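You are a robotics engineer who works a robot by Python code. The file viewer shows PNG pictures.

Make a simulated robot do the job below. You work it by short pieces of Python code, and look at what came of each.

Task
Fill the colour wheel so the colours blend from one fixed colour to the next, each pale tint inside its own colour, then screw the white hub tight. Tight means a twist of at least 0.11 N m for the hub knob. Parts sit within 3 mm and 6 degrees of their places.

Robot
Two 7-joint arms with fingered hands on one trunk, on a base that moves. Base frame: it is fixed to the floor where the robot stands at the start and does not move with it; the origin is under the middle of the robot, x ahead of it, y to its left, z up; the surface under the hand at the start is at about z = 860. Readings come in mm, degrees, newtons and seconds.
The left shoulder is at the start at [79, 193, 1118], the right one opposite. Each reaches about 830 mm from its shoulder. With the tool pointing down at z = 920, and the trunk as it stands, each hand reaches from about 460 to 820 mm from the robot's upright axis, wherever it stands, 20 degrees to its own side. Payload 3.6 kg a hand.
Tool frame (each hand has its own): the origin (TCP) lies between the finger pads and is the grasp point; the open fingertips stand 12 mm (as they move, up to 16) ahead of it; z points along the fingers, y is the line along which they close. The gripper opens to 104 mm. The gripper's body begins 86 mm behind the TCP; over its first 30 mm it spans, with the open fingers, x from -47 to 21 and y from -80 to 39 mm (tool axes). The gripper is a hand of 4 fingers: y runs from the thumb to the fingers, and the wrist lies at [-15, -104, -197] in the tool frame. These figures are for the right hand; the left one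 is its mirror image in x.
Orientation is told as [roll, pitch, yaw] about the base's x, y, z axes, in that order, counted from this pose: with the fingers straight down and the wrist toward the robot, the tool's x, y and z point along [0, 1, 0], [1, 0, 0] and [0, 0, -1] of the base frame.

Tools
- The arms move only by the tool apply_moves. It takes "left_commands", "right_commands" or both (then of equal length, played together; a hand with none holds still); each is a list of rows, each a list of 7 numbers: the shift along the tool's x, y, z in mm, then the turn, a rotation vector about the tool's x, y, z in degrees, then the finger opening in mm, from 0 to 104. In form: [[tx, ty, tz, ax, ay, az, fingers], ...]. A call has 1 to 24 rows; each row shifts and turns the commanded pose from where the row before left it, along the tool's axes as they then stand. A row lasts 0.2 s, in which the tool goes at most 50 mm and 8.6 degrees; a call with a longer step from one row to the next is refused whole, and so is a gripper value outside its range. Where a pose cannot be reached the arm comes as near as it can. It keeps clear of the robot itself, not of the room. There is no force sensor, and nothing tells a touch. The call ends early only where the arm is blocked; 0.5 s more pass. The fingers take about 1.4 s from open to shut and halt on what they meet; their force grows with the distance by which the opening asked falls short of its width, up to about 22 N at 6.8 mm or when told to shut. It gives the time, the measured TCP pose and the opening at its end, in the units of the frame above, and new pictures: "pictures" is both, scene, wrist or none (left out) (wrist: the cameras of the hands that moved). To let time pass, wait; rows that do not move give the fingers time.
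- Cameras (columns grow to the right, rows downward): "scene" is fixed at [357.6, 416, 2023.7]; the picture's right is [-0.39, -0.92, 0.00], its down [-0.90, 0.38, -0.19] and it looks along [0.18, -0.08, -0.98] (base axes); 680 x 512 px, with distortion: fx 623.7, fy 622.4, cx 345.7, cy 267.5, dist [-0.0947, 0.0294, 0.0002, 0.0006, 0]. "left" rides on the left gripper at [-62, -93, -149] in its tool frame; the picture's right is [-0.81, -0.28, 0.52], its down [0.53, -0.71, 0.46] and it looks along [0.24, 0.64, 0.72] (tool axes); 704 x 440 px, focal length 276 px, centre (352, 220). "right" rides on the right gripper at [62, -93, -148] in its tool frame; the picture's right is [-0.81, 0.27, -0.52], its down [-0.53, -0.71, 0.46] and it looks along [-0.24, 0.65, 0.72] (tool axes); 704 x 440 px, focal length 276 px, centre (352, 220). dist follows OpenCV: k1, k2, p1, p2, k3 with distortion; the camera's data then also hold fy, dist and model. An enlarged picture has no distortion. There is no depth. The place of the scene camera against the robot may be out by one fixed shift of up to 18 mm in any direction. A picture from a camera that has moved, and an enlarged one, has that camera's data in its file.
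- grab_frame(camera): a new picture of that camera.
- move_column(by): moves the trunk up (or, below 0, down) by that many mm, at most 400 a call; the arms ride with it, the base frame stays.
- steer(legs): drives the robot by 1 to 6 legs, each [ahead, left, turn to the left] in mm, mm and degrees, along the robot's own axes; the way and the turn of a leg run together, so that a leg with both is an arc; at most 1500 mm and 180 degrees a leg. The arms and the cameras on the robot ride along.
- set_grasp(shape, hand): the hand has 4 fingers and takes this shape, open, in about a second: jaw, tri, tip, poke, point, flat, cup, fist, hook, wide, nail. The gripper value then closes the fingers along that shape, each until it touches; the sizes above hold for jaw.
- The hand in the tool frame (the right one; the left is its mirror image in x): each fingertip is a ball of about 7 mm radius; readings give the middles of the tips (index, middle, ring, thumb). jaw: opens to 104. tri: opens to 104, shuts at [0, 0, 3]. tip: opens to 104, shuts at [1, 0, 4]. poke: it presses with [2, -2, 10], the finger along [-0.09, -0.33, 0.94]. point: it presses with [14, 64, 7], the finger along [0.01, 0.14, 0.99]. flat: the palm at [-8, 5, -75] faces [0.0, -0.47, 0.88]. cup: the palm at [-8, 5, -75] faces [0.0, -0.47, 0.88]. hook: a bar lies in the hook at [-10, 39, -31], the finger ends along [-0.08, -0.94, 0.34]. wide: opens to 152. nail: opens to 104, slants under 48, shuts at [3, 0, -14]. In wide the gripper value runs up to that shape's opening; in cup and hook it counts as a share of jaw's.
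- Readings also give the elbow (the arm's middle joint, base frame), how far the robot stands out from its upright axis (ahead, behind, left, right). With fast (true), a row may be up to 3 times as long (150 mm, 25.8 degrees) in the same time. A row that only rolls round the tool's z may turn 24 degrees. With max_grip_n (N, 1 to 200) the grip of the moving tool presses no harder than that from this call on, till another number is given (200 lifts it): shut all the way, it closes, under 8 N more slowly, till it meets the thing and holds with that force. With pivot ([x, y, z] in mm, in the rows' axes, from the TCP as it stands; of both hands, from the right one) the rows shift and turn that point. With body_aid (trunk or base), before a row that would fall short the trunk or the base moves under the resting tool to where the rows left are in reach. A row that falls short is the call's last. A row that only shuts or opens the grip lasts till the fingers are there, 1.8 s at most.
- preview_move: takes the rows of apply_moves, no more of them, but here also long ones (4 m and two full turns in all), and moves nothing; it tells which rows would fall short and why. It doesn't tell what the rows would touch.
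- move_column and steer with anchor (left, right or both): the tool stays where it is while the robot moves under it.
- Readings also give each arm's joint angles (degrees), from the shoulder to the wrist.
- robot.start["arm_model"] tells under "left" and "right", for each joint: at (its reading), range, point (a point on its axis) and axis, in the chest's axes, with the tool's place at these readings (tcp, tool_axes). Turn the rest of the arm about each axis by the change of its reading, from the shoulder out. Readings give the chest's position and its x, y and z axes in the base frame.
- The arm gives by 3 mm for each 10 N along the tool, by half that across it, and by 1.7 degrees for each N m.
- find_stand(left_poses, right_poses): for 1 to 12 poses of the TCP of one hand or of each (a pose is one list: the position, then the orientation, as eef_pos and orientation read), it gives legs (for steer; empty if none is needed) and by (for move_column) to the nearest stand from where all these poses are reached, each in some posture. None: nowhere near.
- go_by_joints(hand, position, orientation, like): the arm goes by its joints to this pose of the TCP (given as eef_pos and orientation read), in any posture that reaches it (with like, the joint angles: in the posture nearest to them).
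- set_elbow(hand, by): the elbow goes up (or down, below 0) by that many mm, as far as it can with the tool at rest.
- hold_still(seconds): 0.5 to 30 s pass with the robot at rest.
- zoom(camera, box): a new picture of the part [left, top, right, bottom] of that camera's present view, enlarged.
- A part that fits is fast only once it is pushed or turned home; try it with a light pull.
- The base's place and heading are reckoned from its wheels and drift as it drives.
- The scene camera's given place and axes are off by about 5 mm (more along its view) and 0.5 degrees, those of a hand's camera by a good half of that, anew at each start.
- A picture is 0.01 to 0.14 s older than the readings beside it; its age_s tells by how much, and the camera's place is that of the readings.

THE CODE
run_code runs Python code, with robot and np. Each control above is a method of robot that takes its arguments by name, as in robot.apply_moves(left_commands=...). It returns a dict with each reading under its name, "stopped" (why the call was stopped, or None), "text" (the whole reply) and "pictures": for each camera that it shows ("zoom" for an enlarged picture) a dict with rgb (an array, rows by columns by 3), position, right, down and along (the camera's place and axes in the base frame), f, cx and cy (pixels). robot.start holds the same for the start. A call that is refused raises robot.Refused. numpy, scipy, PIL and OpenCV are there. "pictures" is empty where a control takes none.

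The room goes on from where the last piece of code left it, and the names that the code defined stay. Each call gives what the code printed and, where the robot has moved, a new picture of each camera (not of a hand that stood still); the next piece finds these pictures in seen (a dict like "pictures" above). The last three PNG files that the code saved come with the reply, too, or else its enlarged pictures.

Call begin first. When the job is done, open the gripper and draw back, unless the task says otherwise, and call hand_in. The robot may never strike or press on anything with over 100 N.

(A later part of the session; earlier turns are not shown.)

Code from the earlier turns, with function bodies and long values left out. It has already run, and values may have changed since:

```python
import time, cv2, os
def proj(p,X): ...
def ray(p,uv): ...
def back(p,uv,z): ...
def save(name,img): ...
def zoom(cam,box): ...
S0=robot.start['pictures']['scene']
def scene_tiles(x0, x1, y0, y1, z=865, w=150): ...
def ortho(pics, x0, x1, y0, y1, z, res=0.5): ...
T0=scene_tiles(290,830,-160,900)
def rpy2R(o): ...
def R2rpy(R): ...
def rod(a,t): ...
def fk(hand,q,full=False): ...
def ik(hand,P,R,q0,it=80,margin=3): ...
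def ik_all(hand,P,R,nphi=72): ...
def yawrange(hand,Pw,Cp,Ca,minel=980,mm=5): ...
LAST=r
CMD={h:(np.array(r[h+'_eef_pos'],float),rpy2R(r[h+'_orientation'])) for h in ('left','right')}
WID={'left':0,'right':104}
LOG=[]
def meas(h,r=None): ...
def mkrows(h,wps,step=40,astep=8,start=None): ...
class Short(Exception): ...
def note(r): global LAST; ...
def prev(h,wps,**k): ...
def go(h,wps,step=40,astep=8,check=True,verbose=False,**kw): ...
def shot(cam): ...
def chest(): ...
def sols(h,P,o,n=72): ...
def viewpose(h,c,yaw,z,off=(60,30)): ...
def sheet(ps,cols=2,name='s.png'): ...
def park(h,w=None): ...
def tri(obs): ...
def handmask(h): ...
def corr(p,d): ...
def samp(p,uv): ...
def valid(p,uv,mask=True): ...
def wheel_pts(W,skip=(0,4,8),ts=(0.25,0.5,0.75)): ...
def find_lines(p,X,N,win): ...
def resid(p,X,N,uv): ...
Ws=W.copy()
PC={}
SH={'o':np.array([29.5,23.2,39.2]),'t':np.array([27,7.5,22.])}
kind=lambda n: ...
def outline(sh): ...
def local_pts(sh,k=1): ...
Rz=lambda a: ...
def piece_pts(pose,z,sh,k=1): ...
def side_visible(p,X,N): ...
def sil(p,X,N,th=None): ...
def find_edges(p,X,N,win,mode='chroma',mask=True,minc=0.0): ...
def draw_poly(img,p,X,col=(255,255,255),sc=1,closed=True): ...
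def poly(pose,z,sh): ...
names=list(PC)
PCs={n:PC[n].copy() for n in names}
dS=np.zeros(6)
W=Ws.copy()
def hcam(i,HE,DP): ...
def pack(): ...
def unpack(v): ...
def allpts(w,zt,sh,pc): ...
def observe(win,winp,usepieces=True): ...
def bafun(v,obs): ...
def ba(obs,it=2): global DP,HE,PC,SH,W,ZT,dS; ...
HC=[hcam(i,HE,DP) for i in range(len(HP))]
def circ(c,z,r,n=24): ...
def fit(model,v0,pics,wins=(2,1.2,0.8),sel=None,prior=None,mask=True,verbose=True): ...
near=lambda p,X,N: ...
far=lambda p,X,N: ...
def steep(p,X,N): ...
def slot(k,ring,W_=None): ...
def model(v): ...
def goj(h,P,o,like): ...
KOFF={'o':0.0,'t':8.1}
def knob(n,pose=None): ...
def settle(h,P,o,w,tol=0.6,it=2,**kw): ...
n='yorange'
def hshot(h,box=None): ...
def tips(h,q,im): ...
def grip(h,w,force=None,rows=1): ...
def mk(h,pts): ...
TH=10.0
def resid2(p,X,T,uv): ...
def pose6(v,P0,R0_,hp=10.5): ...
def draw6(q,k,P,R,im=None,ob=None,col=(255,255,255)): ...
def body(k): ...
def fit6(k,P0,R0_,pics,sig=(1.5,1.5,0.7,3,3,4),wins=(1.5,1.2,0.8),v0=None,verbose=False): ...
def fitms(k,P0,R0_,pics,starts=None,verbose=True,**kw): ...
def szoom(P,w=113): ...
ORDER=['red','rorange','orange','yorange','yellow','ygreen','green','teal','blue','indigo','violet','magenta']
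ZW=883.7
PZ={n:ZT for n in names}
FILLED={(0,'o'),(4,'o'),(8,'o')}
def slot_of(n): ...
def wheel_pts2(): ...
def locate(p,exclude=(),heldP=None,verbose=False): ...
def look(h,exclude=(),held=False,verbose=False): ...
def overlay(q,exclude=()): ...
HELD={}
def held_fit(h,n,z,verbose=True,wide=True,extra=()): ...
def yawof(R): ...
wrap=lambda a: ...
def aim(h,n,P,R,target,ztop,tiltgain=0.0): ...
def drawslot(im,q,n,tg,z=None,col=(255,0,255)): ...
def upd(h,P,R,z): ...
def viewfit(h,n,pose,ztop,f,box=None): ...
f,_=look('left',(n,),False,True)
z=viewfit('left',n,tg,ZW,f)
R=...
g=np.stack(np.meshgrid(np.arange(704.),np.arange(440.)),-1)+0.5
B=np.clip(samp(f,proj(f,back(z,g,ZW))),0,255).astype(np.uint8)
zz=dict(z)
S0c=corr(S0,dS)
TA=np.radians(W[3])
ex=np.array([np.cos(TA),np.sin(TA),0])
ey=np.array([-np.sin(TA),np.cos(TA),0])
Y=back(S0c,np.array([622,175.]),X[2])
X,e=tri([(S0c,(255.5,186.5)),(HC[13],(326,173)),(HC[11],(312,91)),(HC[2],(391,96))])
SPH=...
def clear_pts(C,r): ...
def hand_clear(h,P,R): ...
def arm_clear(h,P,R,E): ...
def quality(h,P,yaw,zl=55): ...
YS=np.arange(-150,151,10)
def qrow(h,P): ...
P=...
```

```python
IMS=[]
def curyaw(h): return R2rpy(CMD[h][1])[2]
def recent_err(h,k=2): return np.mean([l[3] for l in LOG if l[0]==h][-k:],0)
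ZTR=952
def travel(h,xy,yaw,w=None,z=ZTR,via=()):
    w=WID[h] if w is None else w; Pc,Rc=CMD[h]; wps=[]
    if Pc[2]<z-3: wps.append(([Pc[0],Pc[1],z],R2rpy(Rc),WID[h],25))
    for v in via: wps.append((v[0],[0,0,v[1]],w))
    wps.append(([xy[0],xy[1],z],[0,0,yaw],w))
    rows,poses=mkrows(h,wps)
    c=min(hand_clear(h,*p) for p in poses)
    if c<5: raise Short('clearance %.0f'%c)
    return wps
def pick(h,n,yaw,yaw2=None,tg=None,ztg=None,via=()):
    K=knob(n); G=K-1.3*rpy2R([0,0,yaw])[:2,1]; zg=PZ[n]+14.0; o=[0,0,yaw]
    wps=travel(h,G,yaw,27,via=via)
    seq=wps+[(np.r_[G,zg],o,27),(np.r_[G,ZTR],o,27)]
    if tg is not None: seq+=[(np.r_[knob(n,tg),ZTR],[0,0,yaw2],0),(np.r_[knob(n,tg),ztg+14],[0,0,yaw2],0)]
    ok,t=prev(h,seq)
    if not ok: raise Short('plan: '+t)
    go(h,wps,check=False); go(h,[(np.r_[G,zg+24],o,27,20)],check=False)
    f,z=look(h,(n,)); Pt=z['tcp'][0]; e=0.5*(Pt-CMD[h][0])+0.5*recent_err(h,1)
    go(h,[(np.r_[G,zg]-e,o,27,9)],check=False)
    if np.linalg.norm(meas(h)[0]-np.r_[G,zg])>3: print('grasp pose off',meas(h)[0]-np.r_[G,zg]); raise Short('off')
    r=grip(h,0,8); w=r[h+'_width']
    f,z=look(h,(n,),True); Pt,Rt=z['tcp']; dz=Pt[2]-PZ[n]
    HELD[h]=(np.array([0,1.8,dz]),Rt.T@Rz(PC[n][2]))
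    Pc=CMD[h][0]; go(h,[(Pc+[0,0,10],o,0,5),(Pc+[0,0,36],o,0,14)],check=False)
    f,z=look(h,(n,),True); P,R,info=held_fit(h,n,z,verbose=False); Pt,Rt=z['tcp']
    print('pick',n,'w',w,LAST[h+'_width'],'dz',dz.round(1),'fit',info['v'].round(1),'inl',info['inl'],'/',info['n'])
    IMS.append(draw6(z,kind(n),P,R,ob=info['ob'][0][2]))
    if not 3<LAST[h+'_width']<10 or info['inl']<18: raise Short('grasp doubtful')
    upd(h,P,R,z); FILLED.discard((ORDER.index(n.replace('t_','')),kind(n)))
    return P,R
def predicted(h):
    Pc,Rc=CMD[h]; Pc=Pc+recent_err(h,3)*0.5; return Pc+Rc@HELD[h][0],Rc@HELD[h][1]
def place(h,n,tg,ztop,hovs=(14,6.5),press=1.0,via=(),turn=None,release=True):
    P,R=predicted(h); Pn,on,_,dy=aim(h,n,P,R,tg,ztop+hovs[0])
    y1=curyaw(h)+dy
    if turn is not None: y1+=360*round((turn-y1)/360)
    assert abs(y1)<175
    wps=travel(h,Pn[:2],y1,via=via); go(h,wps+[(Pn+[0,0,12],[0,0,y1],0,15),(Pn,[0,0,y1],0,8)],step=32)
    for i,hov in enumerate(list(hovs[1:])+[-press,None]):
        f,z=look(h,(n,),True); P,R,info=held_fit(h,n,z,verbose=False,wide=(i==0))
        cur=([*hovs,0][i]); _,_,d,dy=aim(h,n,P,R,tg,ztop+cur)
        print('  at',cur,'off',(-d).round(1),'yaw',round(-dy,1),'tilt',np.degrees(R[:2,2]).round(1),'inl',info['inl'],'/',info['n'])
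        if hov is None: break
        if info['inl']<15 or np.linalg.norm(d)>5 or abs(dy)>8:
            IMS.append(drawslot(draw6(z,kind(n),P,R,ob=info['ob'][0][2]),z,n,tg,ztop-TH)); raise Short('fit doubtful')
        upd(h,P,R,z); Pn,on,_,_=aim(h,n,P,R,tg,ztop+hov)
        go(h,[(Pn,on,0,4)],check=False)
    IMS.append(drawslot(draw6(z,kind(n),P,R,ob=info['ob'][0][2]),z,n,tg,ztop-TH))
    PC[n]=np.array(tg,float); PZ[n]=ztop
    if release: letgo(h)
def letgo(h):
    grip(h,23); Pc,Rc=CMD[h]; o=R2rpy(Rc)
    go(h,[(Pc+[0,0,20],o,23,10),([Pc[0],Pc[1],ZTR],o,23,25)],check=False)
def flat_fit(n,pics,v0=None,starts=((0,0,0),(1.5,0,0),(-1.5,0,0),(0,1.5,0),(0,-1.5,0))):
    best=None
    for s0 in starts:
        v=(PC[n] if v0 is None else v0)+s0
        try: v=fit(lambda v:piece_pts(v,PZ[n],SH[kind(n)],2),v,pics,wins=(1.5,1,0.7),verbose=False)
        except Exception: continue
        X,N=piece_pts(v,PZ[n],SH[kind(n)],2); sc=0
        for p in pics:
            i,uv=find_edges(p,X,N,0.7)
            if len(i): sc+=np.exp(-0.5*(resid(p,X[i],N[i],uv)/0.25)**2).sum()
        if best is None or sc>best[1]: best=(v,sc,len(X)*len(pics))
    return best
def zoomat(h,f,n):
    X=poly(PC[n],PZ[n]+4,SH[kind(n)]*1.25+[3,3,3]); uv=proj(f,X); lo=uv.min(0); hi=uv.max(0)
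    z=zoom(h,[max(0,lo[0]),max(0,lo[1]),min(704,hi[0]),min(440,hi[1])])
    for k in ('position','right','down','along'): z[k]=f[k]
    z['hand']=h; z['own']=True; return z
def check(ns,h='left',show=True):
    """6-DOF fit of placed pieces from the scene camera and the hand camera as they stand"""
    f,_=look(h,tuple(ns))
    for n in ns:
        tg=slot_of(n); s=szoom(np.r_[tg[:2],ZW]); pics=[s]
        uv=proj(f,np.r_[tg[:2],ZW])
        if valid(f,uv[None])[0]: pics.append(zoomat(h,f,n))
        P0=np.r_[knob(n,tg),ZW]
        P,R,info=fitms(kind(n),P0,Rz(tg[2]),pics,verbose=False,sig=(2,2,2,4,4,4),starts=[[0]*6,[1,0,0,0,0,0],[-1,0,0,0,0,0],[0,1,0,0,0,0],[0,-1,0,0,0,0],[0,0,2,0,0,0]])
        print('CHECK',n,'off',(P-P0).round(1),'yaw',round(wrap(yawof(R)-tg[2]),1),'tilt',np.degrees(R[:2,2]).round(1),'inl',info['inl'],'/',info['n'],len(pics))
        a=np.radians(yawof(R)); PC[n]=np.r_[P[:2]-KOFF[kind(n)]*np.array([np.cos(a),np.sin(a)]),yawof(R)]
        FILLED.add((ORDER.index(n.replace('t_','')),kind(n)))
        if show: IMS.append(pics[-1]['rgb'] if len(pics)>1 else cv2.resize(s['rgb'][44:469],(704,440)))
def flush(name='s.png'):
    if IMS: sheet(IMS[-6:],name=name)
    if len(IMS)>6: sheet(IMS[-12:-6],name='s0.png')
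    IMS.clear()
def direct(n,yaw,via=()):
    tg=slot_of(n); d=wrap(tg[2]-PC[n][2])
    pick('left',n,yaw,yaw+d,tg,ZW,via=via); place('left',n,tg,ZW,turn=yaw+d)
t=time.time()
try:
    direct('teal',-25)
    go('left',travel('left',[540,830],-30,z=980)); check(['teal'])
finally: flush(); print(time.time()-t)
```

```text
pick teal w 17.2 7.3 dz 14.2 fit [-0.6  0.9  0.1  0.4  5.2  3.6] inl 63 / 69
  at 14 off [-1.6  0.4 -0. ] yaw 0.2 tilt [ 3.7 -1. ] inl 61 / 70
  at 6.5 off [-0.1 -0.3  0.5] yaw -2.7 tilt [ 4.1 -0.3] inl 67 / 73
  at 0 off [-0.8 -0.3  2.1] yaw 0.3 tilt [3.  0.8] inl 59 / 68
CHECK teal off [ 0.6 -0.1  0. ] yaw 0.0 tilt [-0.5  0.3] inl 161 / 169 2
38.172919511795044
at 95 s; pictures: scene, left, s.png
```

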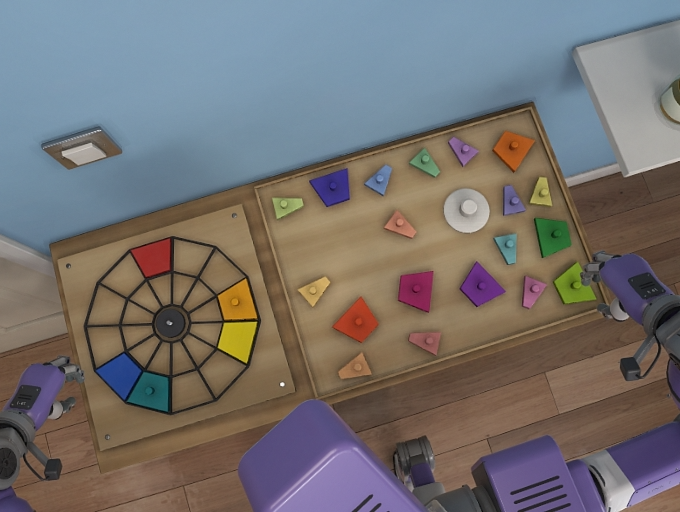

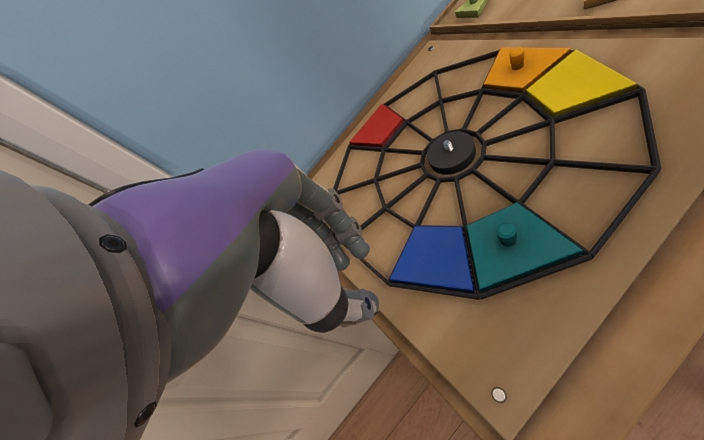

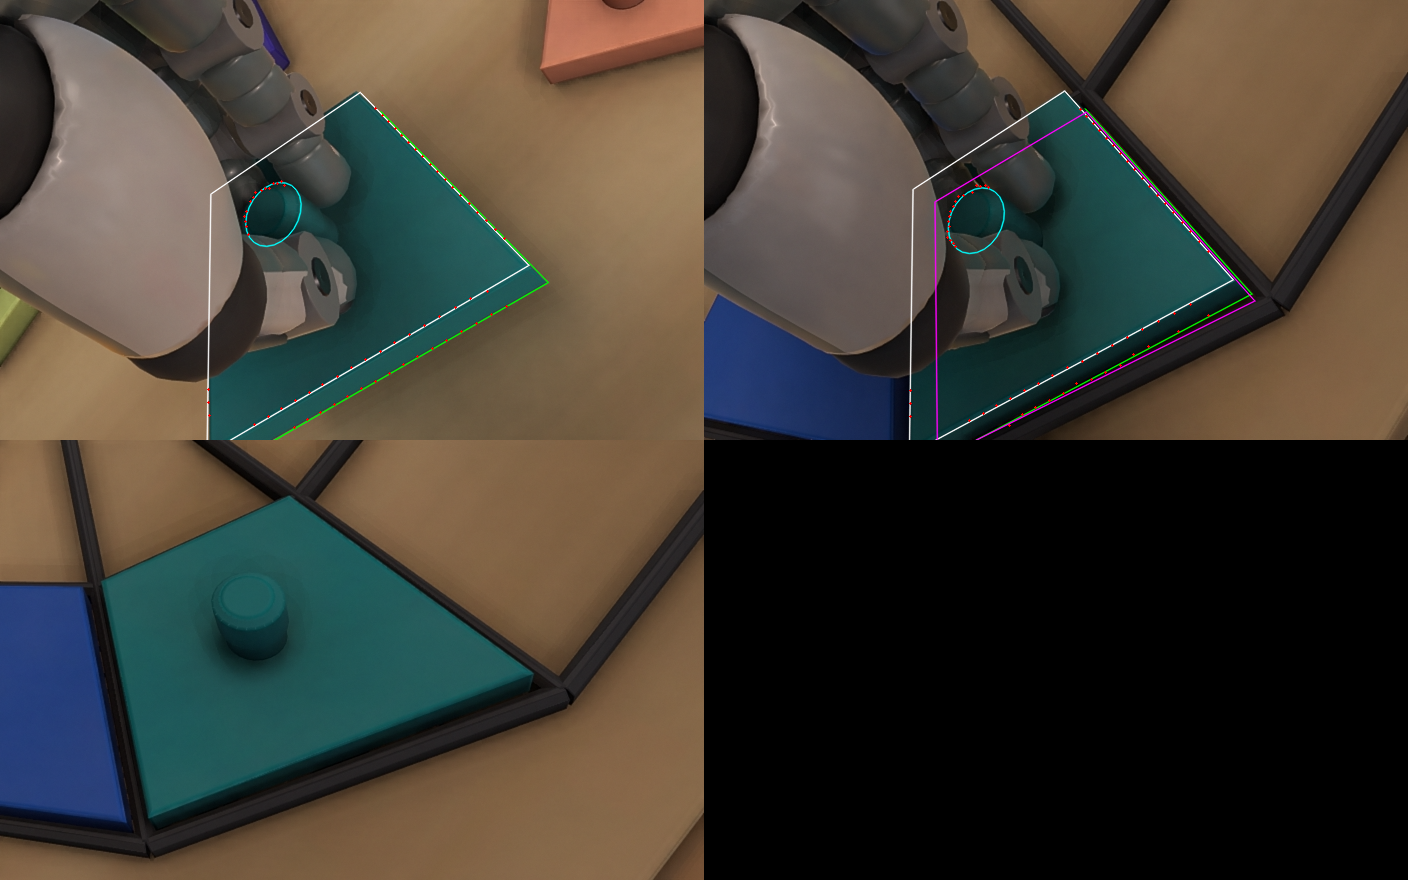

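```python
_grip=grip
def grip(h,w,force=None,rows=1):
    if w==0:
        r=_grip(h,0,10)
        for _ in range(4):
            w0=r[h+'_width']; r=_grip(h,0,None,2)
            if abs(r[h+'_width']-w0)<1.5: break
        return r
    return _grip(h,w,force,rows)
t=time.time()
try:
    direct('rorange',3)
    direct('t_yorange',-118)
    go('left',travel('left',[560,760],-6,z=985)); check(['rorange','t_yorange'])
finally: flush(); print(time.time()-t)
```

```text
pick rorange w 5.3 4.7 dz 14.4 fit [ 1.5 -1.2  0.6 -0.8  2.4  0.9] inl 58 / 62
  at 14 off [ 2.   0.4 -0.8] yaw -1.8 tilt [-1.  -0.7] inl 52 / 55
  at 6.5 off [ 0.1 -0.4  1.3] yaw -0.5 tilt [-1.5 -0.8] inl 52 / 55
  at 0 off [-0.  -0.4  0. ] yaw -0.1 tilt [-2.2 -1. ] inl 54 / 59
pick t_yorange w 5.1 4.9 dz 14.3 fit [-1.4 -0.7  0.4  1.9  0.9  0.4] inl 54 / 58
  at 14 off [ 0.2 -5.1  0.9] yaw -0.3 tilt [1.5 4.5] inl 55 / 58
61.57154369354248
Traceback (most recent call last):
  File "code37", line 14, in <module>
    direct('t_yorange',-118)
    ~~~~~~^^^^^^^^^^^^^^^^^^
  File "code36", line 95, in direct
    pick('left',n,yaw,yaw+d,tg,ZW,via=via); place('left',n,tg,ZW,turn=yaw+d)
                                            ~~~~~^^^^^^^^^^^^^^^^^^^^^^^^^^^
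  File "code36", line 50, in place
    IMS.append(drawslot(draw6(z,kind(n),P,R,ob=info['ob'][0][2]),z,n,tg,ztop-TH)); raise Short('fit doubtful')
                                                                                   ^^^^^^^^^^^^^^^^^^^^^^^^^^^
Short: fit doubtful
at 124 s; pictures: scene, left, s.png
```

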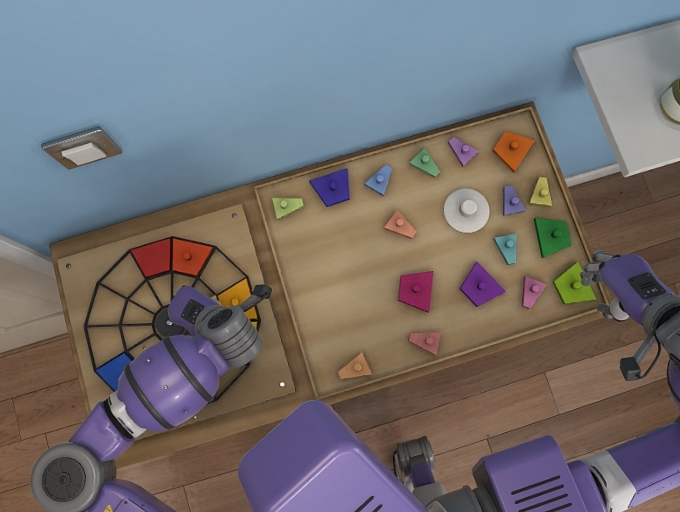

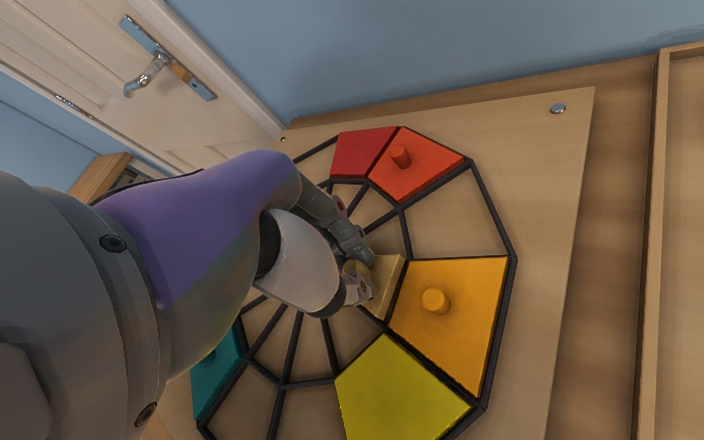

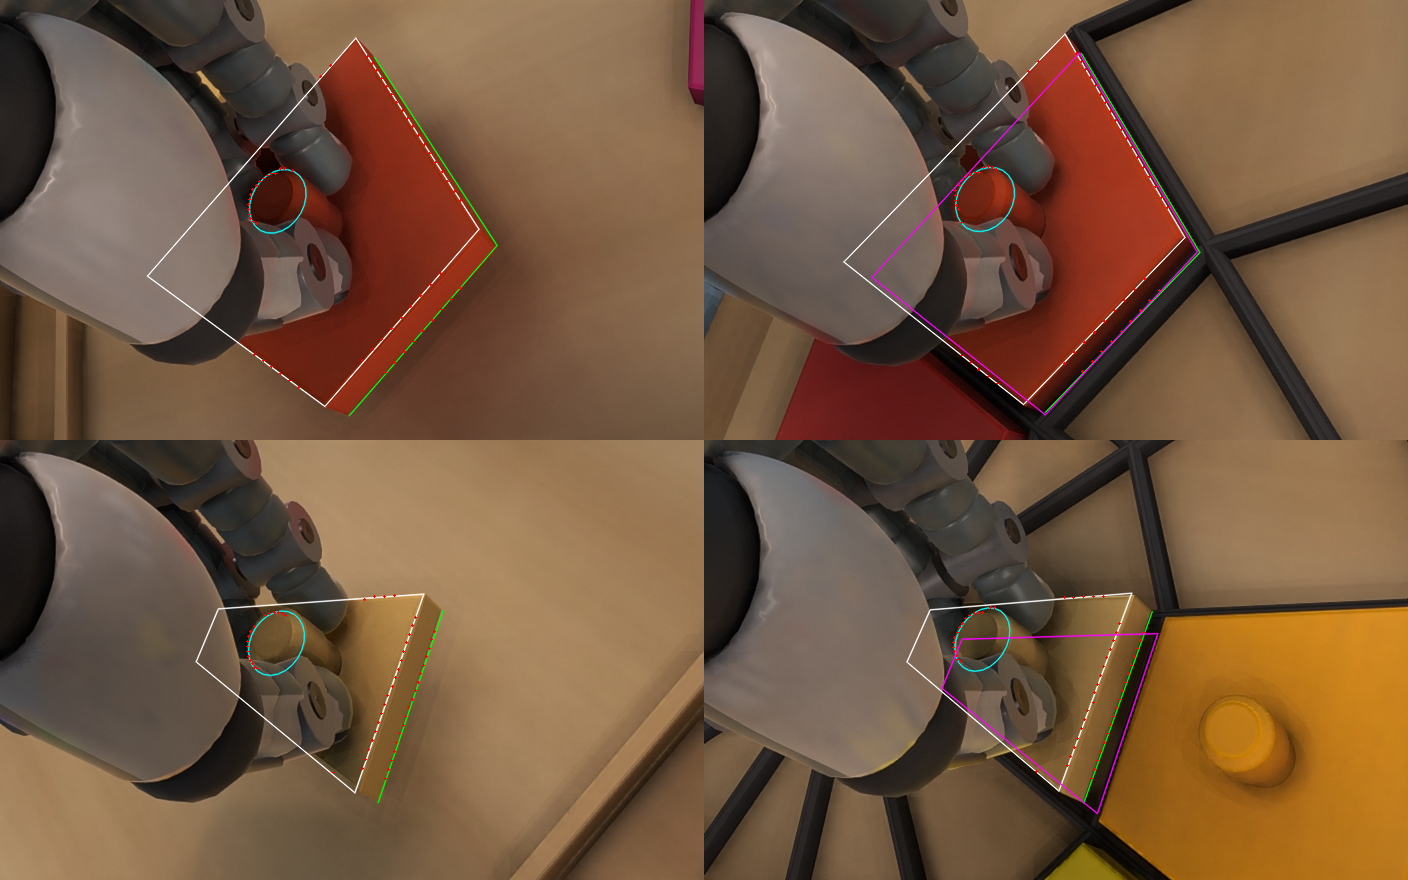

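```python
for l in LOG[-14:]: print(l[0],l[1].round(1),l[2].round(1),l[3].round(1),l[4].round(1),l[5])
n='t_yorange'; tg=slot_of(n)
f,z=look('left',(n,),True,True); P,R,info=held_fit('left',n,z); print(z['tcp'][0],meas('left')[0],CMD['left'][0],aim('left',n,P,R,tg,ZW+14),HELD['left'][0])
```

```text
left [462.1 342.7 952. ] [0. 0. 3.] [ 2.3 -0.1  1.5] [0.4 0.1 0.2] [132.7, 11.2, -91.5, 120.6, 66.5, -102.5, 115.4]
left [462.1 342.7 913.3] [0. 0. 3.] [-0.2 -2.6  0.4] [0.1 0.1 0.1] [131.9, 10.3, -98.1, 121.2, 63.0, -98.1, 119.3]
left [462.4 345.2 889.1] [0. 0. 3.] [ 0.  -0.4  2.2] [-0.   0.1  0.1] [129.8, 10.4, -101.2, 121.6, 59.7, -96.7, 121.0]
left [462.4 345.2 925.1] [0. 0. 3.] [-0.5  0.6  0.6] [0.1 0.1 0.2] [132.6, 11.2, -96.6, 121.7, 64.3, -98.8, 118.4]
left [700.1 587.7 911.2] [  0.    0.  -57.5] [0.8 1.  0.8] [-0.  -0.1  0.3] [118.1, 47.5, -87.8, 72.8, 106.5, -56.5, -31.7]
left [698.  587.2 904.5] [  0.    0.  -55.6] [1.5 0.2 0.6] [-0.1 -0.2 -0.3] [117.7, 48.2, -88.3, 74.7, 104.9, -54.8, -29.1]
left [697.9 587.6 895.7] [  0.    0.  -55.1] [0.6 0.5 1.3] [ 0.  -0.2 -0.3] [116.9, 48.2, -88.3, 74.7, 104.4, -53.9, -28.7]
left [697.9 587.6 952. ] [  0.    0.  -55.1] [ 0.5  0.4 -0.3] [ 0.  -0.2 -0.3] [121.4, 48.4, -85.8, 74.9, 104.5, -60.3, -26.5]
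left [549.4 397.2 952. ] [   0.    0. -118.] [ 0.8  0.2 -0.9] [-0.1 -0.  -0.1] [119.5, 28.3, -80.3, 82.7, 118.4, -78.4, -59.1]
left [549.4 397.2 913.3] [   0.    0. -118.] [ 0.6 -1.2 -0. ] [-0.1 -0.   0. ] [115.2, 28.4, -81.9, 82.7, 115.9, -75.1, -61.5]
left [548.6 398.  889.5] [   0.    0. -118.] [ 0.5 -1.4  0.7] [-0.1  0.   0. ] [112.7, 28.4, -82.3, 82.5, 114.4, -73.7, -62.9]
left [548.6 398.  925.5] [   0.    0. -118.] [ 1.5 -0.4 -0.2] [-0.2 -0.1  0.1] [117.3, 28.7, -82.1, 83.0, 117.2, -75.9, -60.8]
left [587.2 586.5 923.8] [ 0.   0.  38.1] [ 0.9 -2.5  0.2] [ 0.1 -0.2 -0.1] [127.7, 46.4, -96.9, 117.0, 58.4, -101.0, 112.1]
left [587.2 586.5 911.8] [ 0.   0.  38.1] [ 2.6 -2.4  1.1] [ 0.1 -0.1 -0.1] [126.2, 46.4, -97.5, 116.9, 56.9, -100.1, 112.5]
 locate [-0.47  0.33  0.48 -0.11 -0.12 -0.12] 31 71 0.23
 fit v [ 0.6 -0.3  0.3 -3.5  1.7 -0.5] sd [0.2 0.3 0.6 1.  1.4 1.1] inl 56 / 58 scores [50, 50, 50, 50, 49, 47]
[587.146 583.641 912.53 ] [589.8 584.1 912.9] [587.221 586.519 911.794] (array([587.041, 591.591, 910.962]), array([ 0.   ,  0.   , 38.414]), array([-0.176,  5.093, -0.832]), np.float64(0.35905617683818036)) [-1.228  2.875 14.113]
at 124 s; pictures: 257_zoom.png
```

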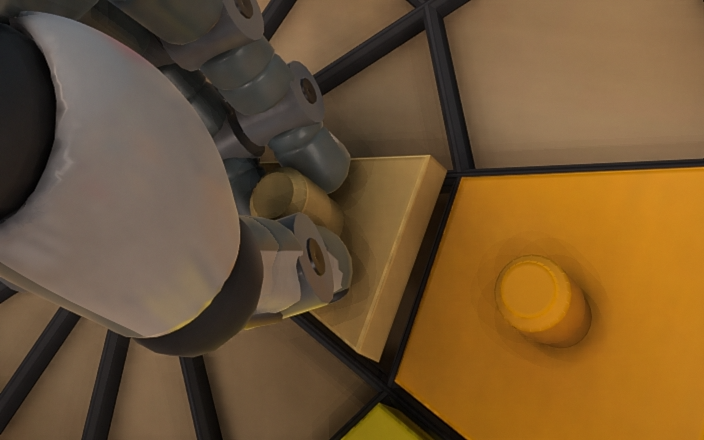

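```python
def seat(h,n,tg,ztop,cur=14,low=6.5,press=1.2,release=True,tol=0.8):
    tries=0; wide=True
    while True:
        f,z=look(h,(n,),True); P,R,info=held_fit(h,n,z,verbose=False,wide=wide); wide=False
        _,_,d,dy=aim(h,n,P,R,tg,ztop+max(cur,0)); tilt=np.degrees(R[:2,2])
        print('  at',cur,'off',(-d).round(1),'yaw',round(-dy,1),'tilt',tilt.round(1),'inl',info['inl'],'/',info['n'])
        if cur<=0: break
        if info['inl']<15 or np.linalg.norm(d)>8 or abs(dy)>9:
            IMS.append(drawslot(draw6(z,kind(n),P,R,ob=info['ob'][0][2]),z,n,tg,ztop-TH)); raise Short('fit doubtful')
        upd(h,P,R,z); e=np.linalg.norm(d[:2]); g=0.6 if np.linalg.norm(tilt)>2.5 else 0
        if cur>low: nxt=cur if (e>3 and tries<1) else low; tries=tries+1 if nxt==cur else 0
        else: nxt=low if ((e>tol or abs(dy)>1.8) and tries<2) else -press; tries+=1
        Pn,on,_,_=aim(h,n,P,R,tg,ztop+nxt,g if nxt>0 else 0)
        if np.hypot(on[0],on[1])>8: raise Short('tilt too large')
        go(h,[(Pn,on,0,4)],check=False); cur=nxt
    IMS.append(drawslot(draw6(z,kind(n),P,R,ob=info['ob'][0][2]),z,n,tg,ztop-TH))
    PC[n]=np.array(tg,float); PZ[n]=ztop
    if ztop==ZW: FILLED.add((ORDER.index(n.replace('t_','')),kind(n)))
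    if release: letgo(h)
def place(h,n,tg,ztop,via=(),turn=None,**kw):
    P,R=predicted(h); Pn,on,_,dy=aim(h,n,P,R,tg,ztop+16)
    y1=curyaw(h)+dy
    if turn is not None: y1+=360*round((turn-y1)/360)
    assert abs(y1)<175
    wps=travel(h,Pn[:2],y1,via=via); go(h,wps+[(Pn+[0,0,12],[0,0,y1],0,15),(Pn,[0,0,y1],0,8)],step=32)
    seat(h,n,tg,ztop,cur=16,**kw)
t=time.time()
try:
    seat('left',n,tg,ZW)
    go('left',travel('left',[560,760],-6,z=985)); check(['rorange','t_yorange'])
finally: flush(); print(time.time()-t)
```

```text
at 14 off [ 0.2 -5.1  0.9] yaw -0.3 tilt [1.5 4.5] inl 56 / 58
  at 14 off [-0.4  0.3 -0.6] yaw 0.2 tilt [1.3 2.1] inl 55 / 58
  at 6.5 off [-0.2  1.6  0.4] yaw -0.1 tilt [-0.  -1.9] inl 51 / 57
  at 6.5 off [0.7 0.8 0.3] yaw -0.0 tilt [-1.4 -0.6] inl 52 / 57
  at 6.5 off [-0.3 -0.5  0. ] yaw 0.4 tilt [-0.2  1.7] inl 52 / 60
  at -1.2 off [-0.4 -1.2  1.2] yaw -0.5 tilt [-0.7  1.5] inl 50 / 55
CHECK rorange off [-0.7 -0.3 -0.2] yaw 0.2 tilt [ 0.  -0.2] inl 157 / 171 2
CHECK t_yorange off [-0.1  0.3  0.2] yaw 0.6 tilt [-0.4  0.2] inl 142 / 168 2
32.74015998840332
at 133 s; pictures: scene, left, s.png
```

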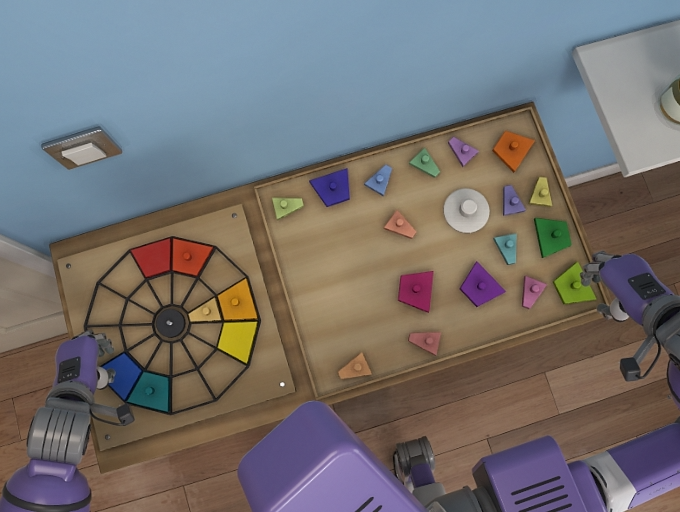

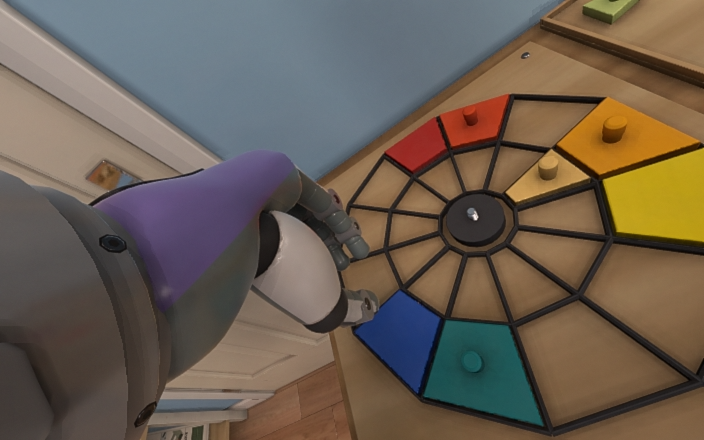

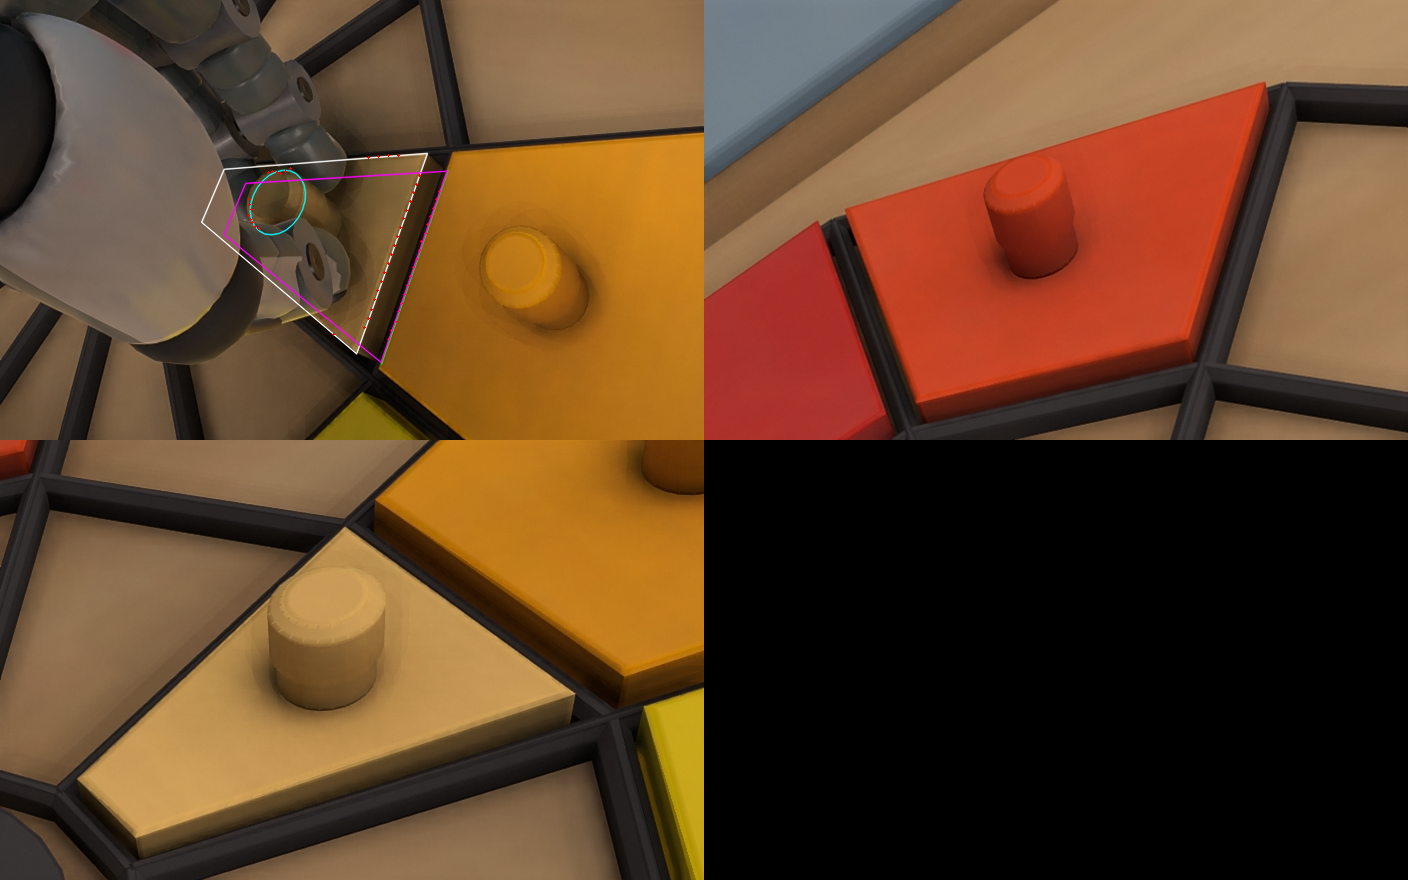

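```python
import colorsys
def hue_of(pose,z,k,pics):
    cols=[]
    for p in pics:
        X=poly(pose,z,SH[k]*0.72); X=np.r_[X,(X+np.roll(X,1,0))/2]; uv=proj(p,X)
        if valid(p,uv).all(): cols.append(np.median(samp(p,uv[None])[0],0))
    c=np.median(cols,0); h_,s_,v_=colorsys.rgb_to_hsv(*(c/255)); return round(h_*360),round(s_,2),round(v_,2)
for m in ORDER:
    a=hue_of(PCs[m],872,'o',T0) if m in PCs else hue_of(slot(ORDER.index(m),'o',Ws),880,'o',T0)
    print(m.ljust(8),a,hue_of(PCs['t_'+m],872,'t',T0))
t=time.time()
try:
    direct('t_rorange',-8)
    direct('magenta',-105)
    go('left',travel('left',[560,760],-6,z=985)); check(['t_rorange','magenta'])
finally: flush(); print(time.time()-t)
```

```text
red      (2, np.float32(0.71), np.float32(0.59)) (4, np.float32(0.4), np.float32(0.61))
rorange  (11, np.float32(0.78), np.float32(0.72)) (16, np.float32(0.46), np.float32(0.72))
orange   (24, np.float32(0.82), np.float32(0.64)) (28, np.float32(0.51), np.float32(0.7))
Traceback (most recent call last):
  File "code40", line 10, in <module>
    a=hue_of(PCs[m],872,'o',T0) if m in PCs else hue_of(slot(ORDER.index(m),'o',Ws),880,'o',T0)
      ~~~~~~^^^^^^^^^^^^^^^^^^^
  File "code40", line 8, in hue_of
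    c=np.median(cols,0); h_,s_,v_=colorsys.rgb_to_hsv(*(c/255)); return round(h_*360),round(s_,2),round(v_,2)
                                  ~~~~~~~~~~~~~~~~~~~^^^^^^^^^^
TypeError: colorsys.rgb_to_hsv() argument after * must be an iterable, not numpy.float64
at 133 s; pictures: none, as the robot has not moved
```

```python
for m in ORDER:
    a=hue_of(PCs[m],872,'o',[S0]) if m in PCs else hue_of(slot(ORDER.index(m),'o',Ws),880,'o',[S0])
    print(m.ljust(8),a[0],hue_of(PCs['t_'+m],872,'t',[S0])[0],end=' | ')
print()
t=time.time()
try:
    direct('t_rorange',-8)
    direct('magenta',-105)
    go('left',travel('left',[560,760],-6,z=985)); check(['t_rorange','magenta'])
finally: flush(); print(time.time()-t)
```

```text
red      2 3 | rorange  11 16 | orange   24 28 | yorange  38 39 | yellow   53 54 | ygreen   77 73 | green    128 125 | teal     183 182 | blue     222 217 | indigo   247 247 | violet   281 285 | magenta  333 329 | 
pick t_rorange w 6.3 6.4 dz 13.6 fit [-1.9  1.3  0.4 -0.7  2.8  2.4] inl 53 / 62
  at 16 off [ 0.9 -0.2 -0.9] yaw 1.1 tilt [-2.5 -1. ] inl 47 / 52
  at 6.5 off [ 0.3  0.3 -0.4] yaw -0.0 tilt [-1.4 -0.6] inl 44 / 52
  at -1.2 off [ 0.1 -0.1  0.1] yaw -0.9 tilt [-2.5  0.9] inl 45 / 50
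pick magenta w 6.3 5.9 dz 14.2 fit [-0.2  1.2 -0.1 -0.   0.3  0.3] inl 67 / 73
  at 16 off [-1.1 -1.1 -0.2] yaw -1.1 tilt [1.9 1.9] inl 73 / 76
  at 6.5 off [ 1.1 -0.8  1. ] yaw -0.1 tilt [0.9 0.9] inl 71 / 77
  at 6.5 off [-0.3  2.1 -0.1] yaw 0.5 tilt [0.8 0.4] inl 71 / 77
  at 6.5 off [ 0.4 -1.  -1. ] yaw -0.4 tilt [0.4 0.4] inl 66 / 73
  at -1.2 off [-0.3 -0.9  1.7] yaw 0.1 tilt [ 0.  -0.3] inl 70 / 76
CHECK t_rorange off [-0.7  0.2  0.6] yaw 0.1 tilt [-3.3 -2.6] inl 143 / 167 2
CHECK magenta off [-0.5 -0.6 -0. ] yaw -0.1 tilt [0.1 0. ] inl 159 / 164 2
100.69453430175781
at 172 s; pictures: scene, left, s.png
```

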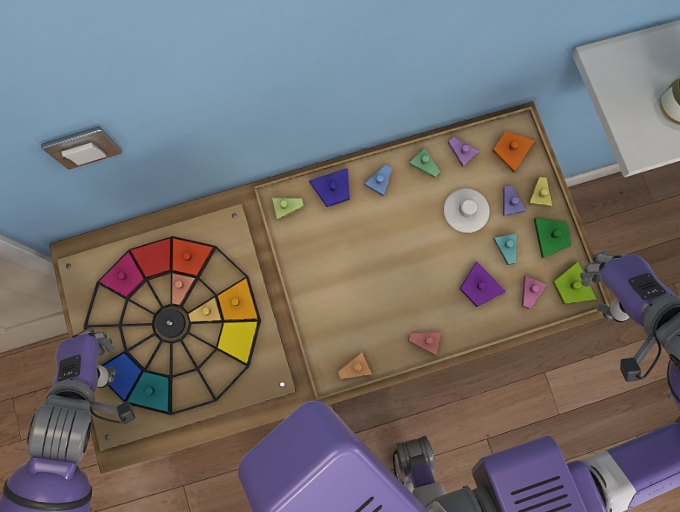

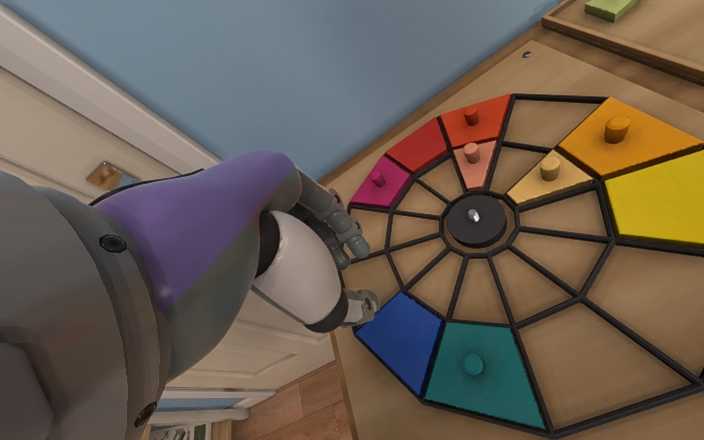

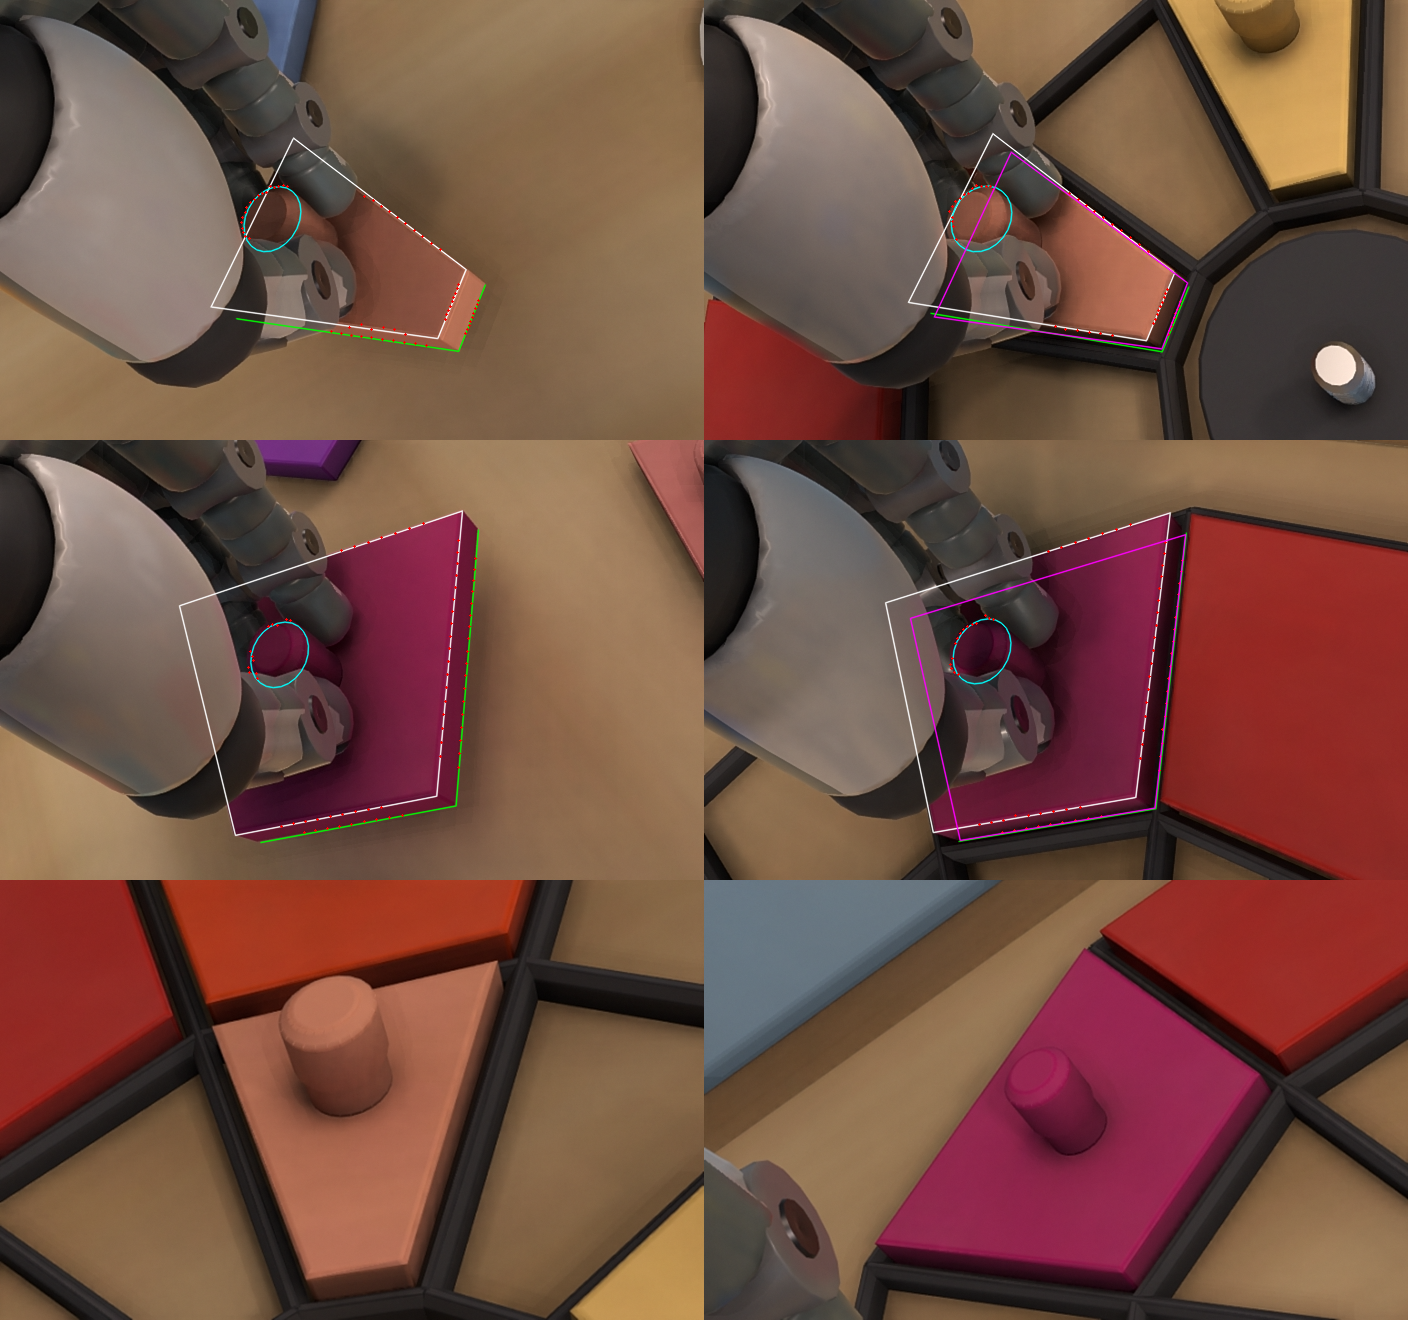

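```python
_body=body; NOBOT=[False]
def body(k):
    X,N,lv=_body(k)
    if NOBOT[0]: s=lv!=1; return X[s],N[s],lv[s]
    return X,N,lv
_check=check
def check(*a,**k):
    NOBOT[0]=True
    try: _check(*a,**k)
    finally: NOBOT[0]=False
t=time.time()
try:
    check(['t_rorange'],show=False)
    direct('t_red',-115)
    direct('t_orange',-100)
    go('left',travel('left',[590,720],-6,z=975)); check(['t_rorange','t_red','t_orange'])
finally: flush(); print(time.time()-t)
```

```text
CHECK t_rorange off [-0.8  0.2 -0. ] yaw 0.1 tilt [-0.6 -0. ] inl 124 / 130 2
pick t_red w 4.5 4.4 dz 15.1 fit [ 1.  -1.   0.6  5.2  1.   2.4] inl 70 / 74
  at 16 off [-1.  -1.1 -0.3] yaw 0.1 tilt [3.8 3.1] inl 74 / 77
  at 6.5 off [0.5 0.2 0.6] yaw -1.4 tilt [-3.2 -1.8] inl 69 / 77
  at -1.2 off [0.4 0.9 0.7] yaw -0.1 tilt [-2.3 -4.6] inl 64 / 72
pick t_orange w 5.8 5.7 dz 14.9 fit [ 1.2 -0.1  0.5 -0.6  4.9  1. ] inl 65 / 68
  at 16 off [-0.2  0.4 -0.9] yaw -0.2 tilt [-0.1  1. ] inl 67 / 69
  at 6.5 off [-0.7 -0.5 -0. ] yaw -0.2 tilt [-0.5  0.8] inl 66 / 73
  at 6.5 off [-0.5  0.1  0.2] yaw 0.9 tilt [-0.3  1. ] inl 63 / 71
  at -1.2 off [0.2 0.6 0.4] yaw 0.5 tilt [-0. -1.] inl 66 / 71
CHECK t_rorange off [-0.8  0.1  0.1] yaw 0.1 tilt [-0.8 -0.2] inl 131 / 137 2
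CHECK t_red off [0.3 0.5 0.3] yaw 0.1 tilt [-0.5 -0.4] inl 135 / 137 2
CHECK t_orange off [-0.1  0.5 -0. ] yaw 0.6 tilt [-0.8 -0.3] inl 137 / 143 2
108.55060362815857
at 210 s; pictures: scene, left, s.png, s0.png
```

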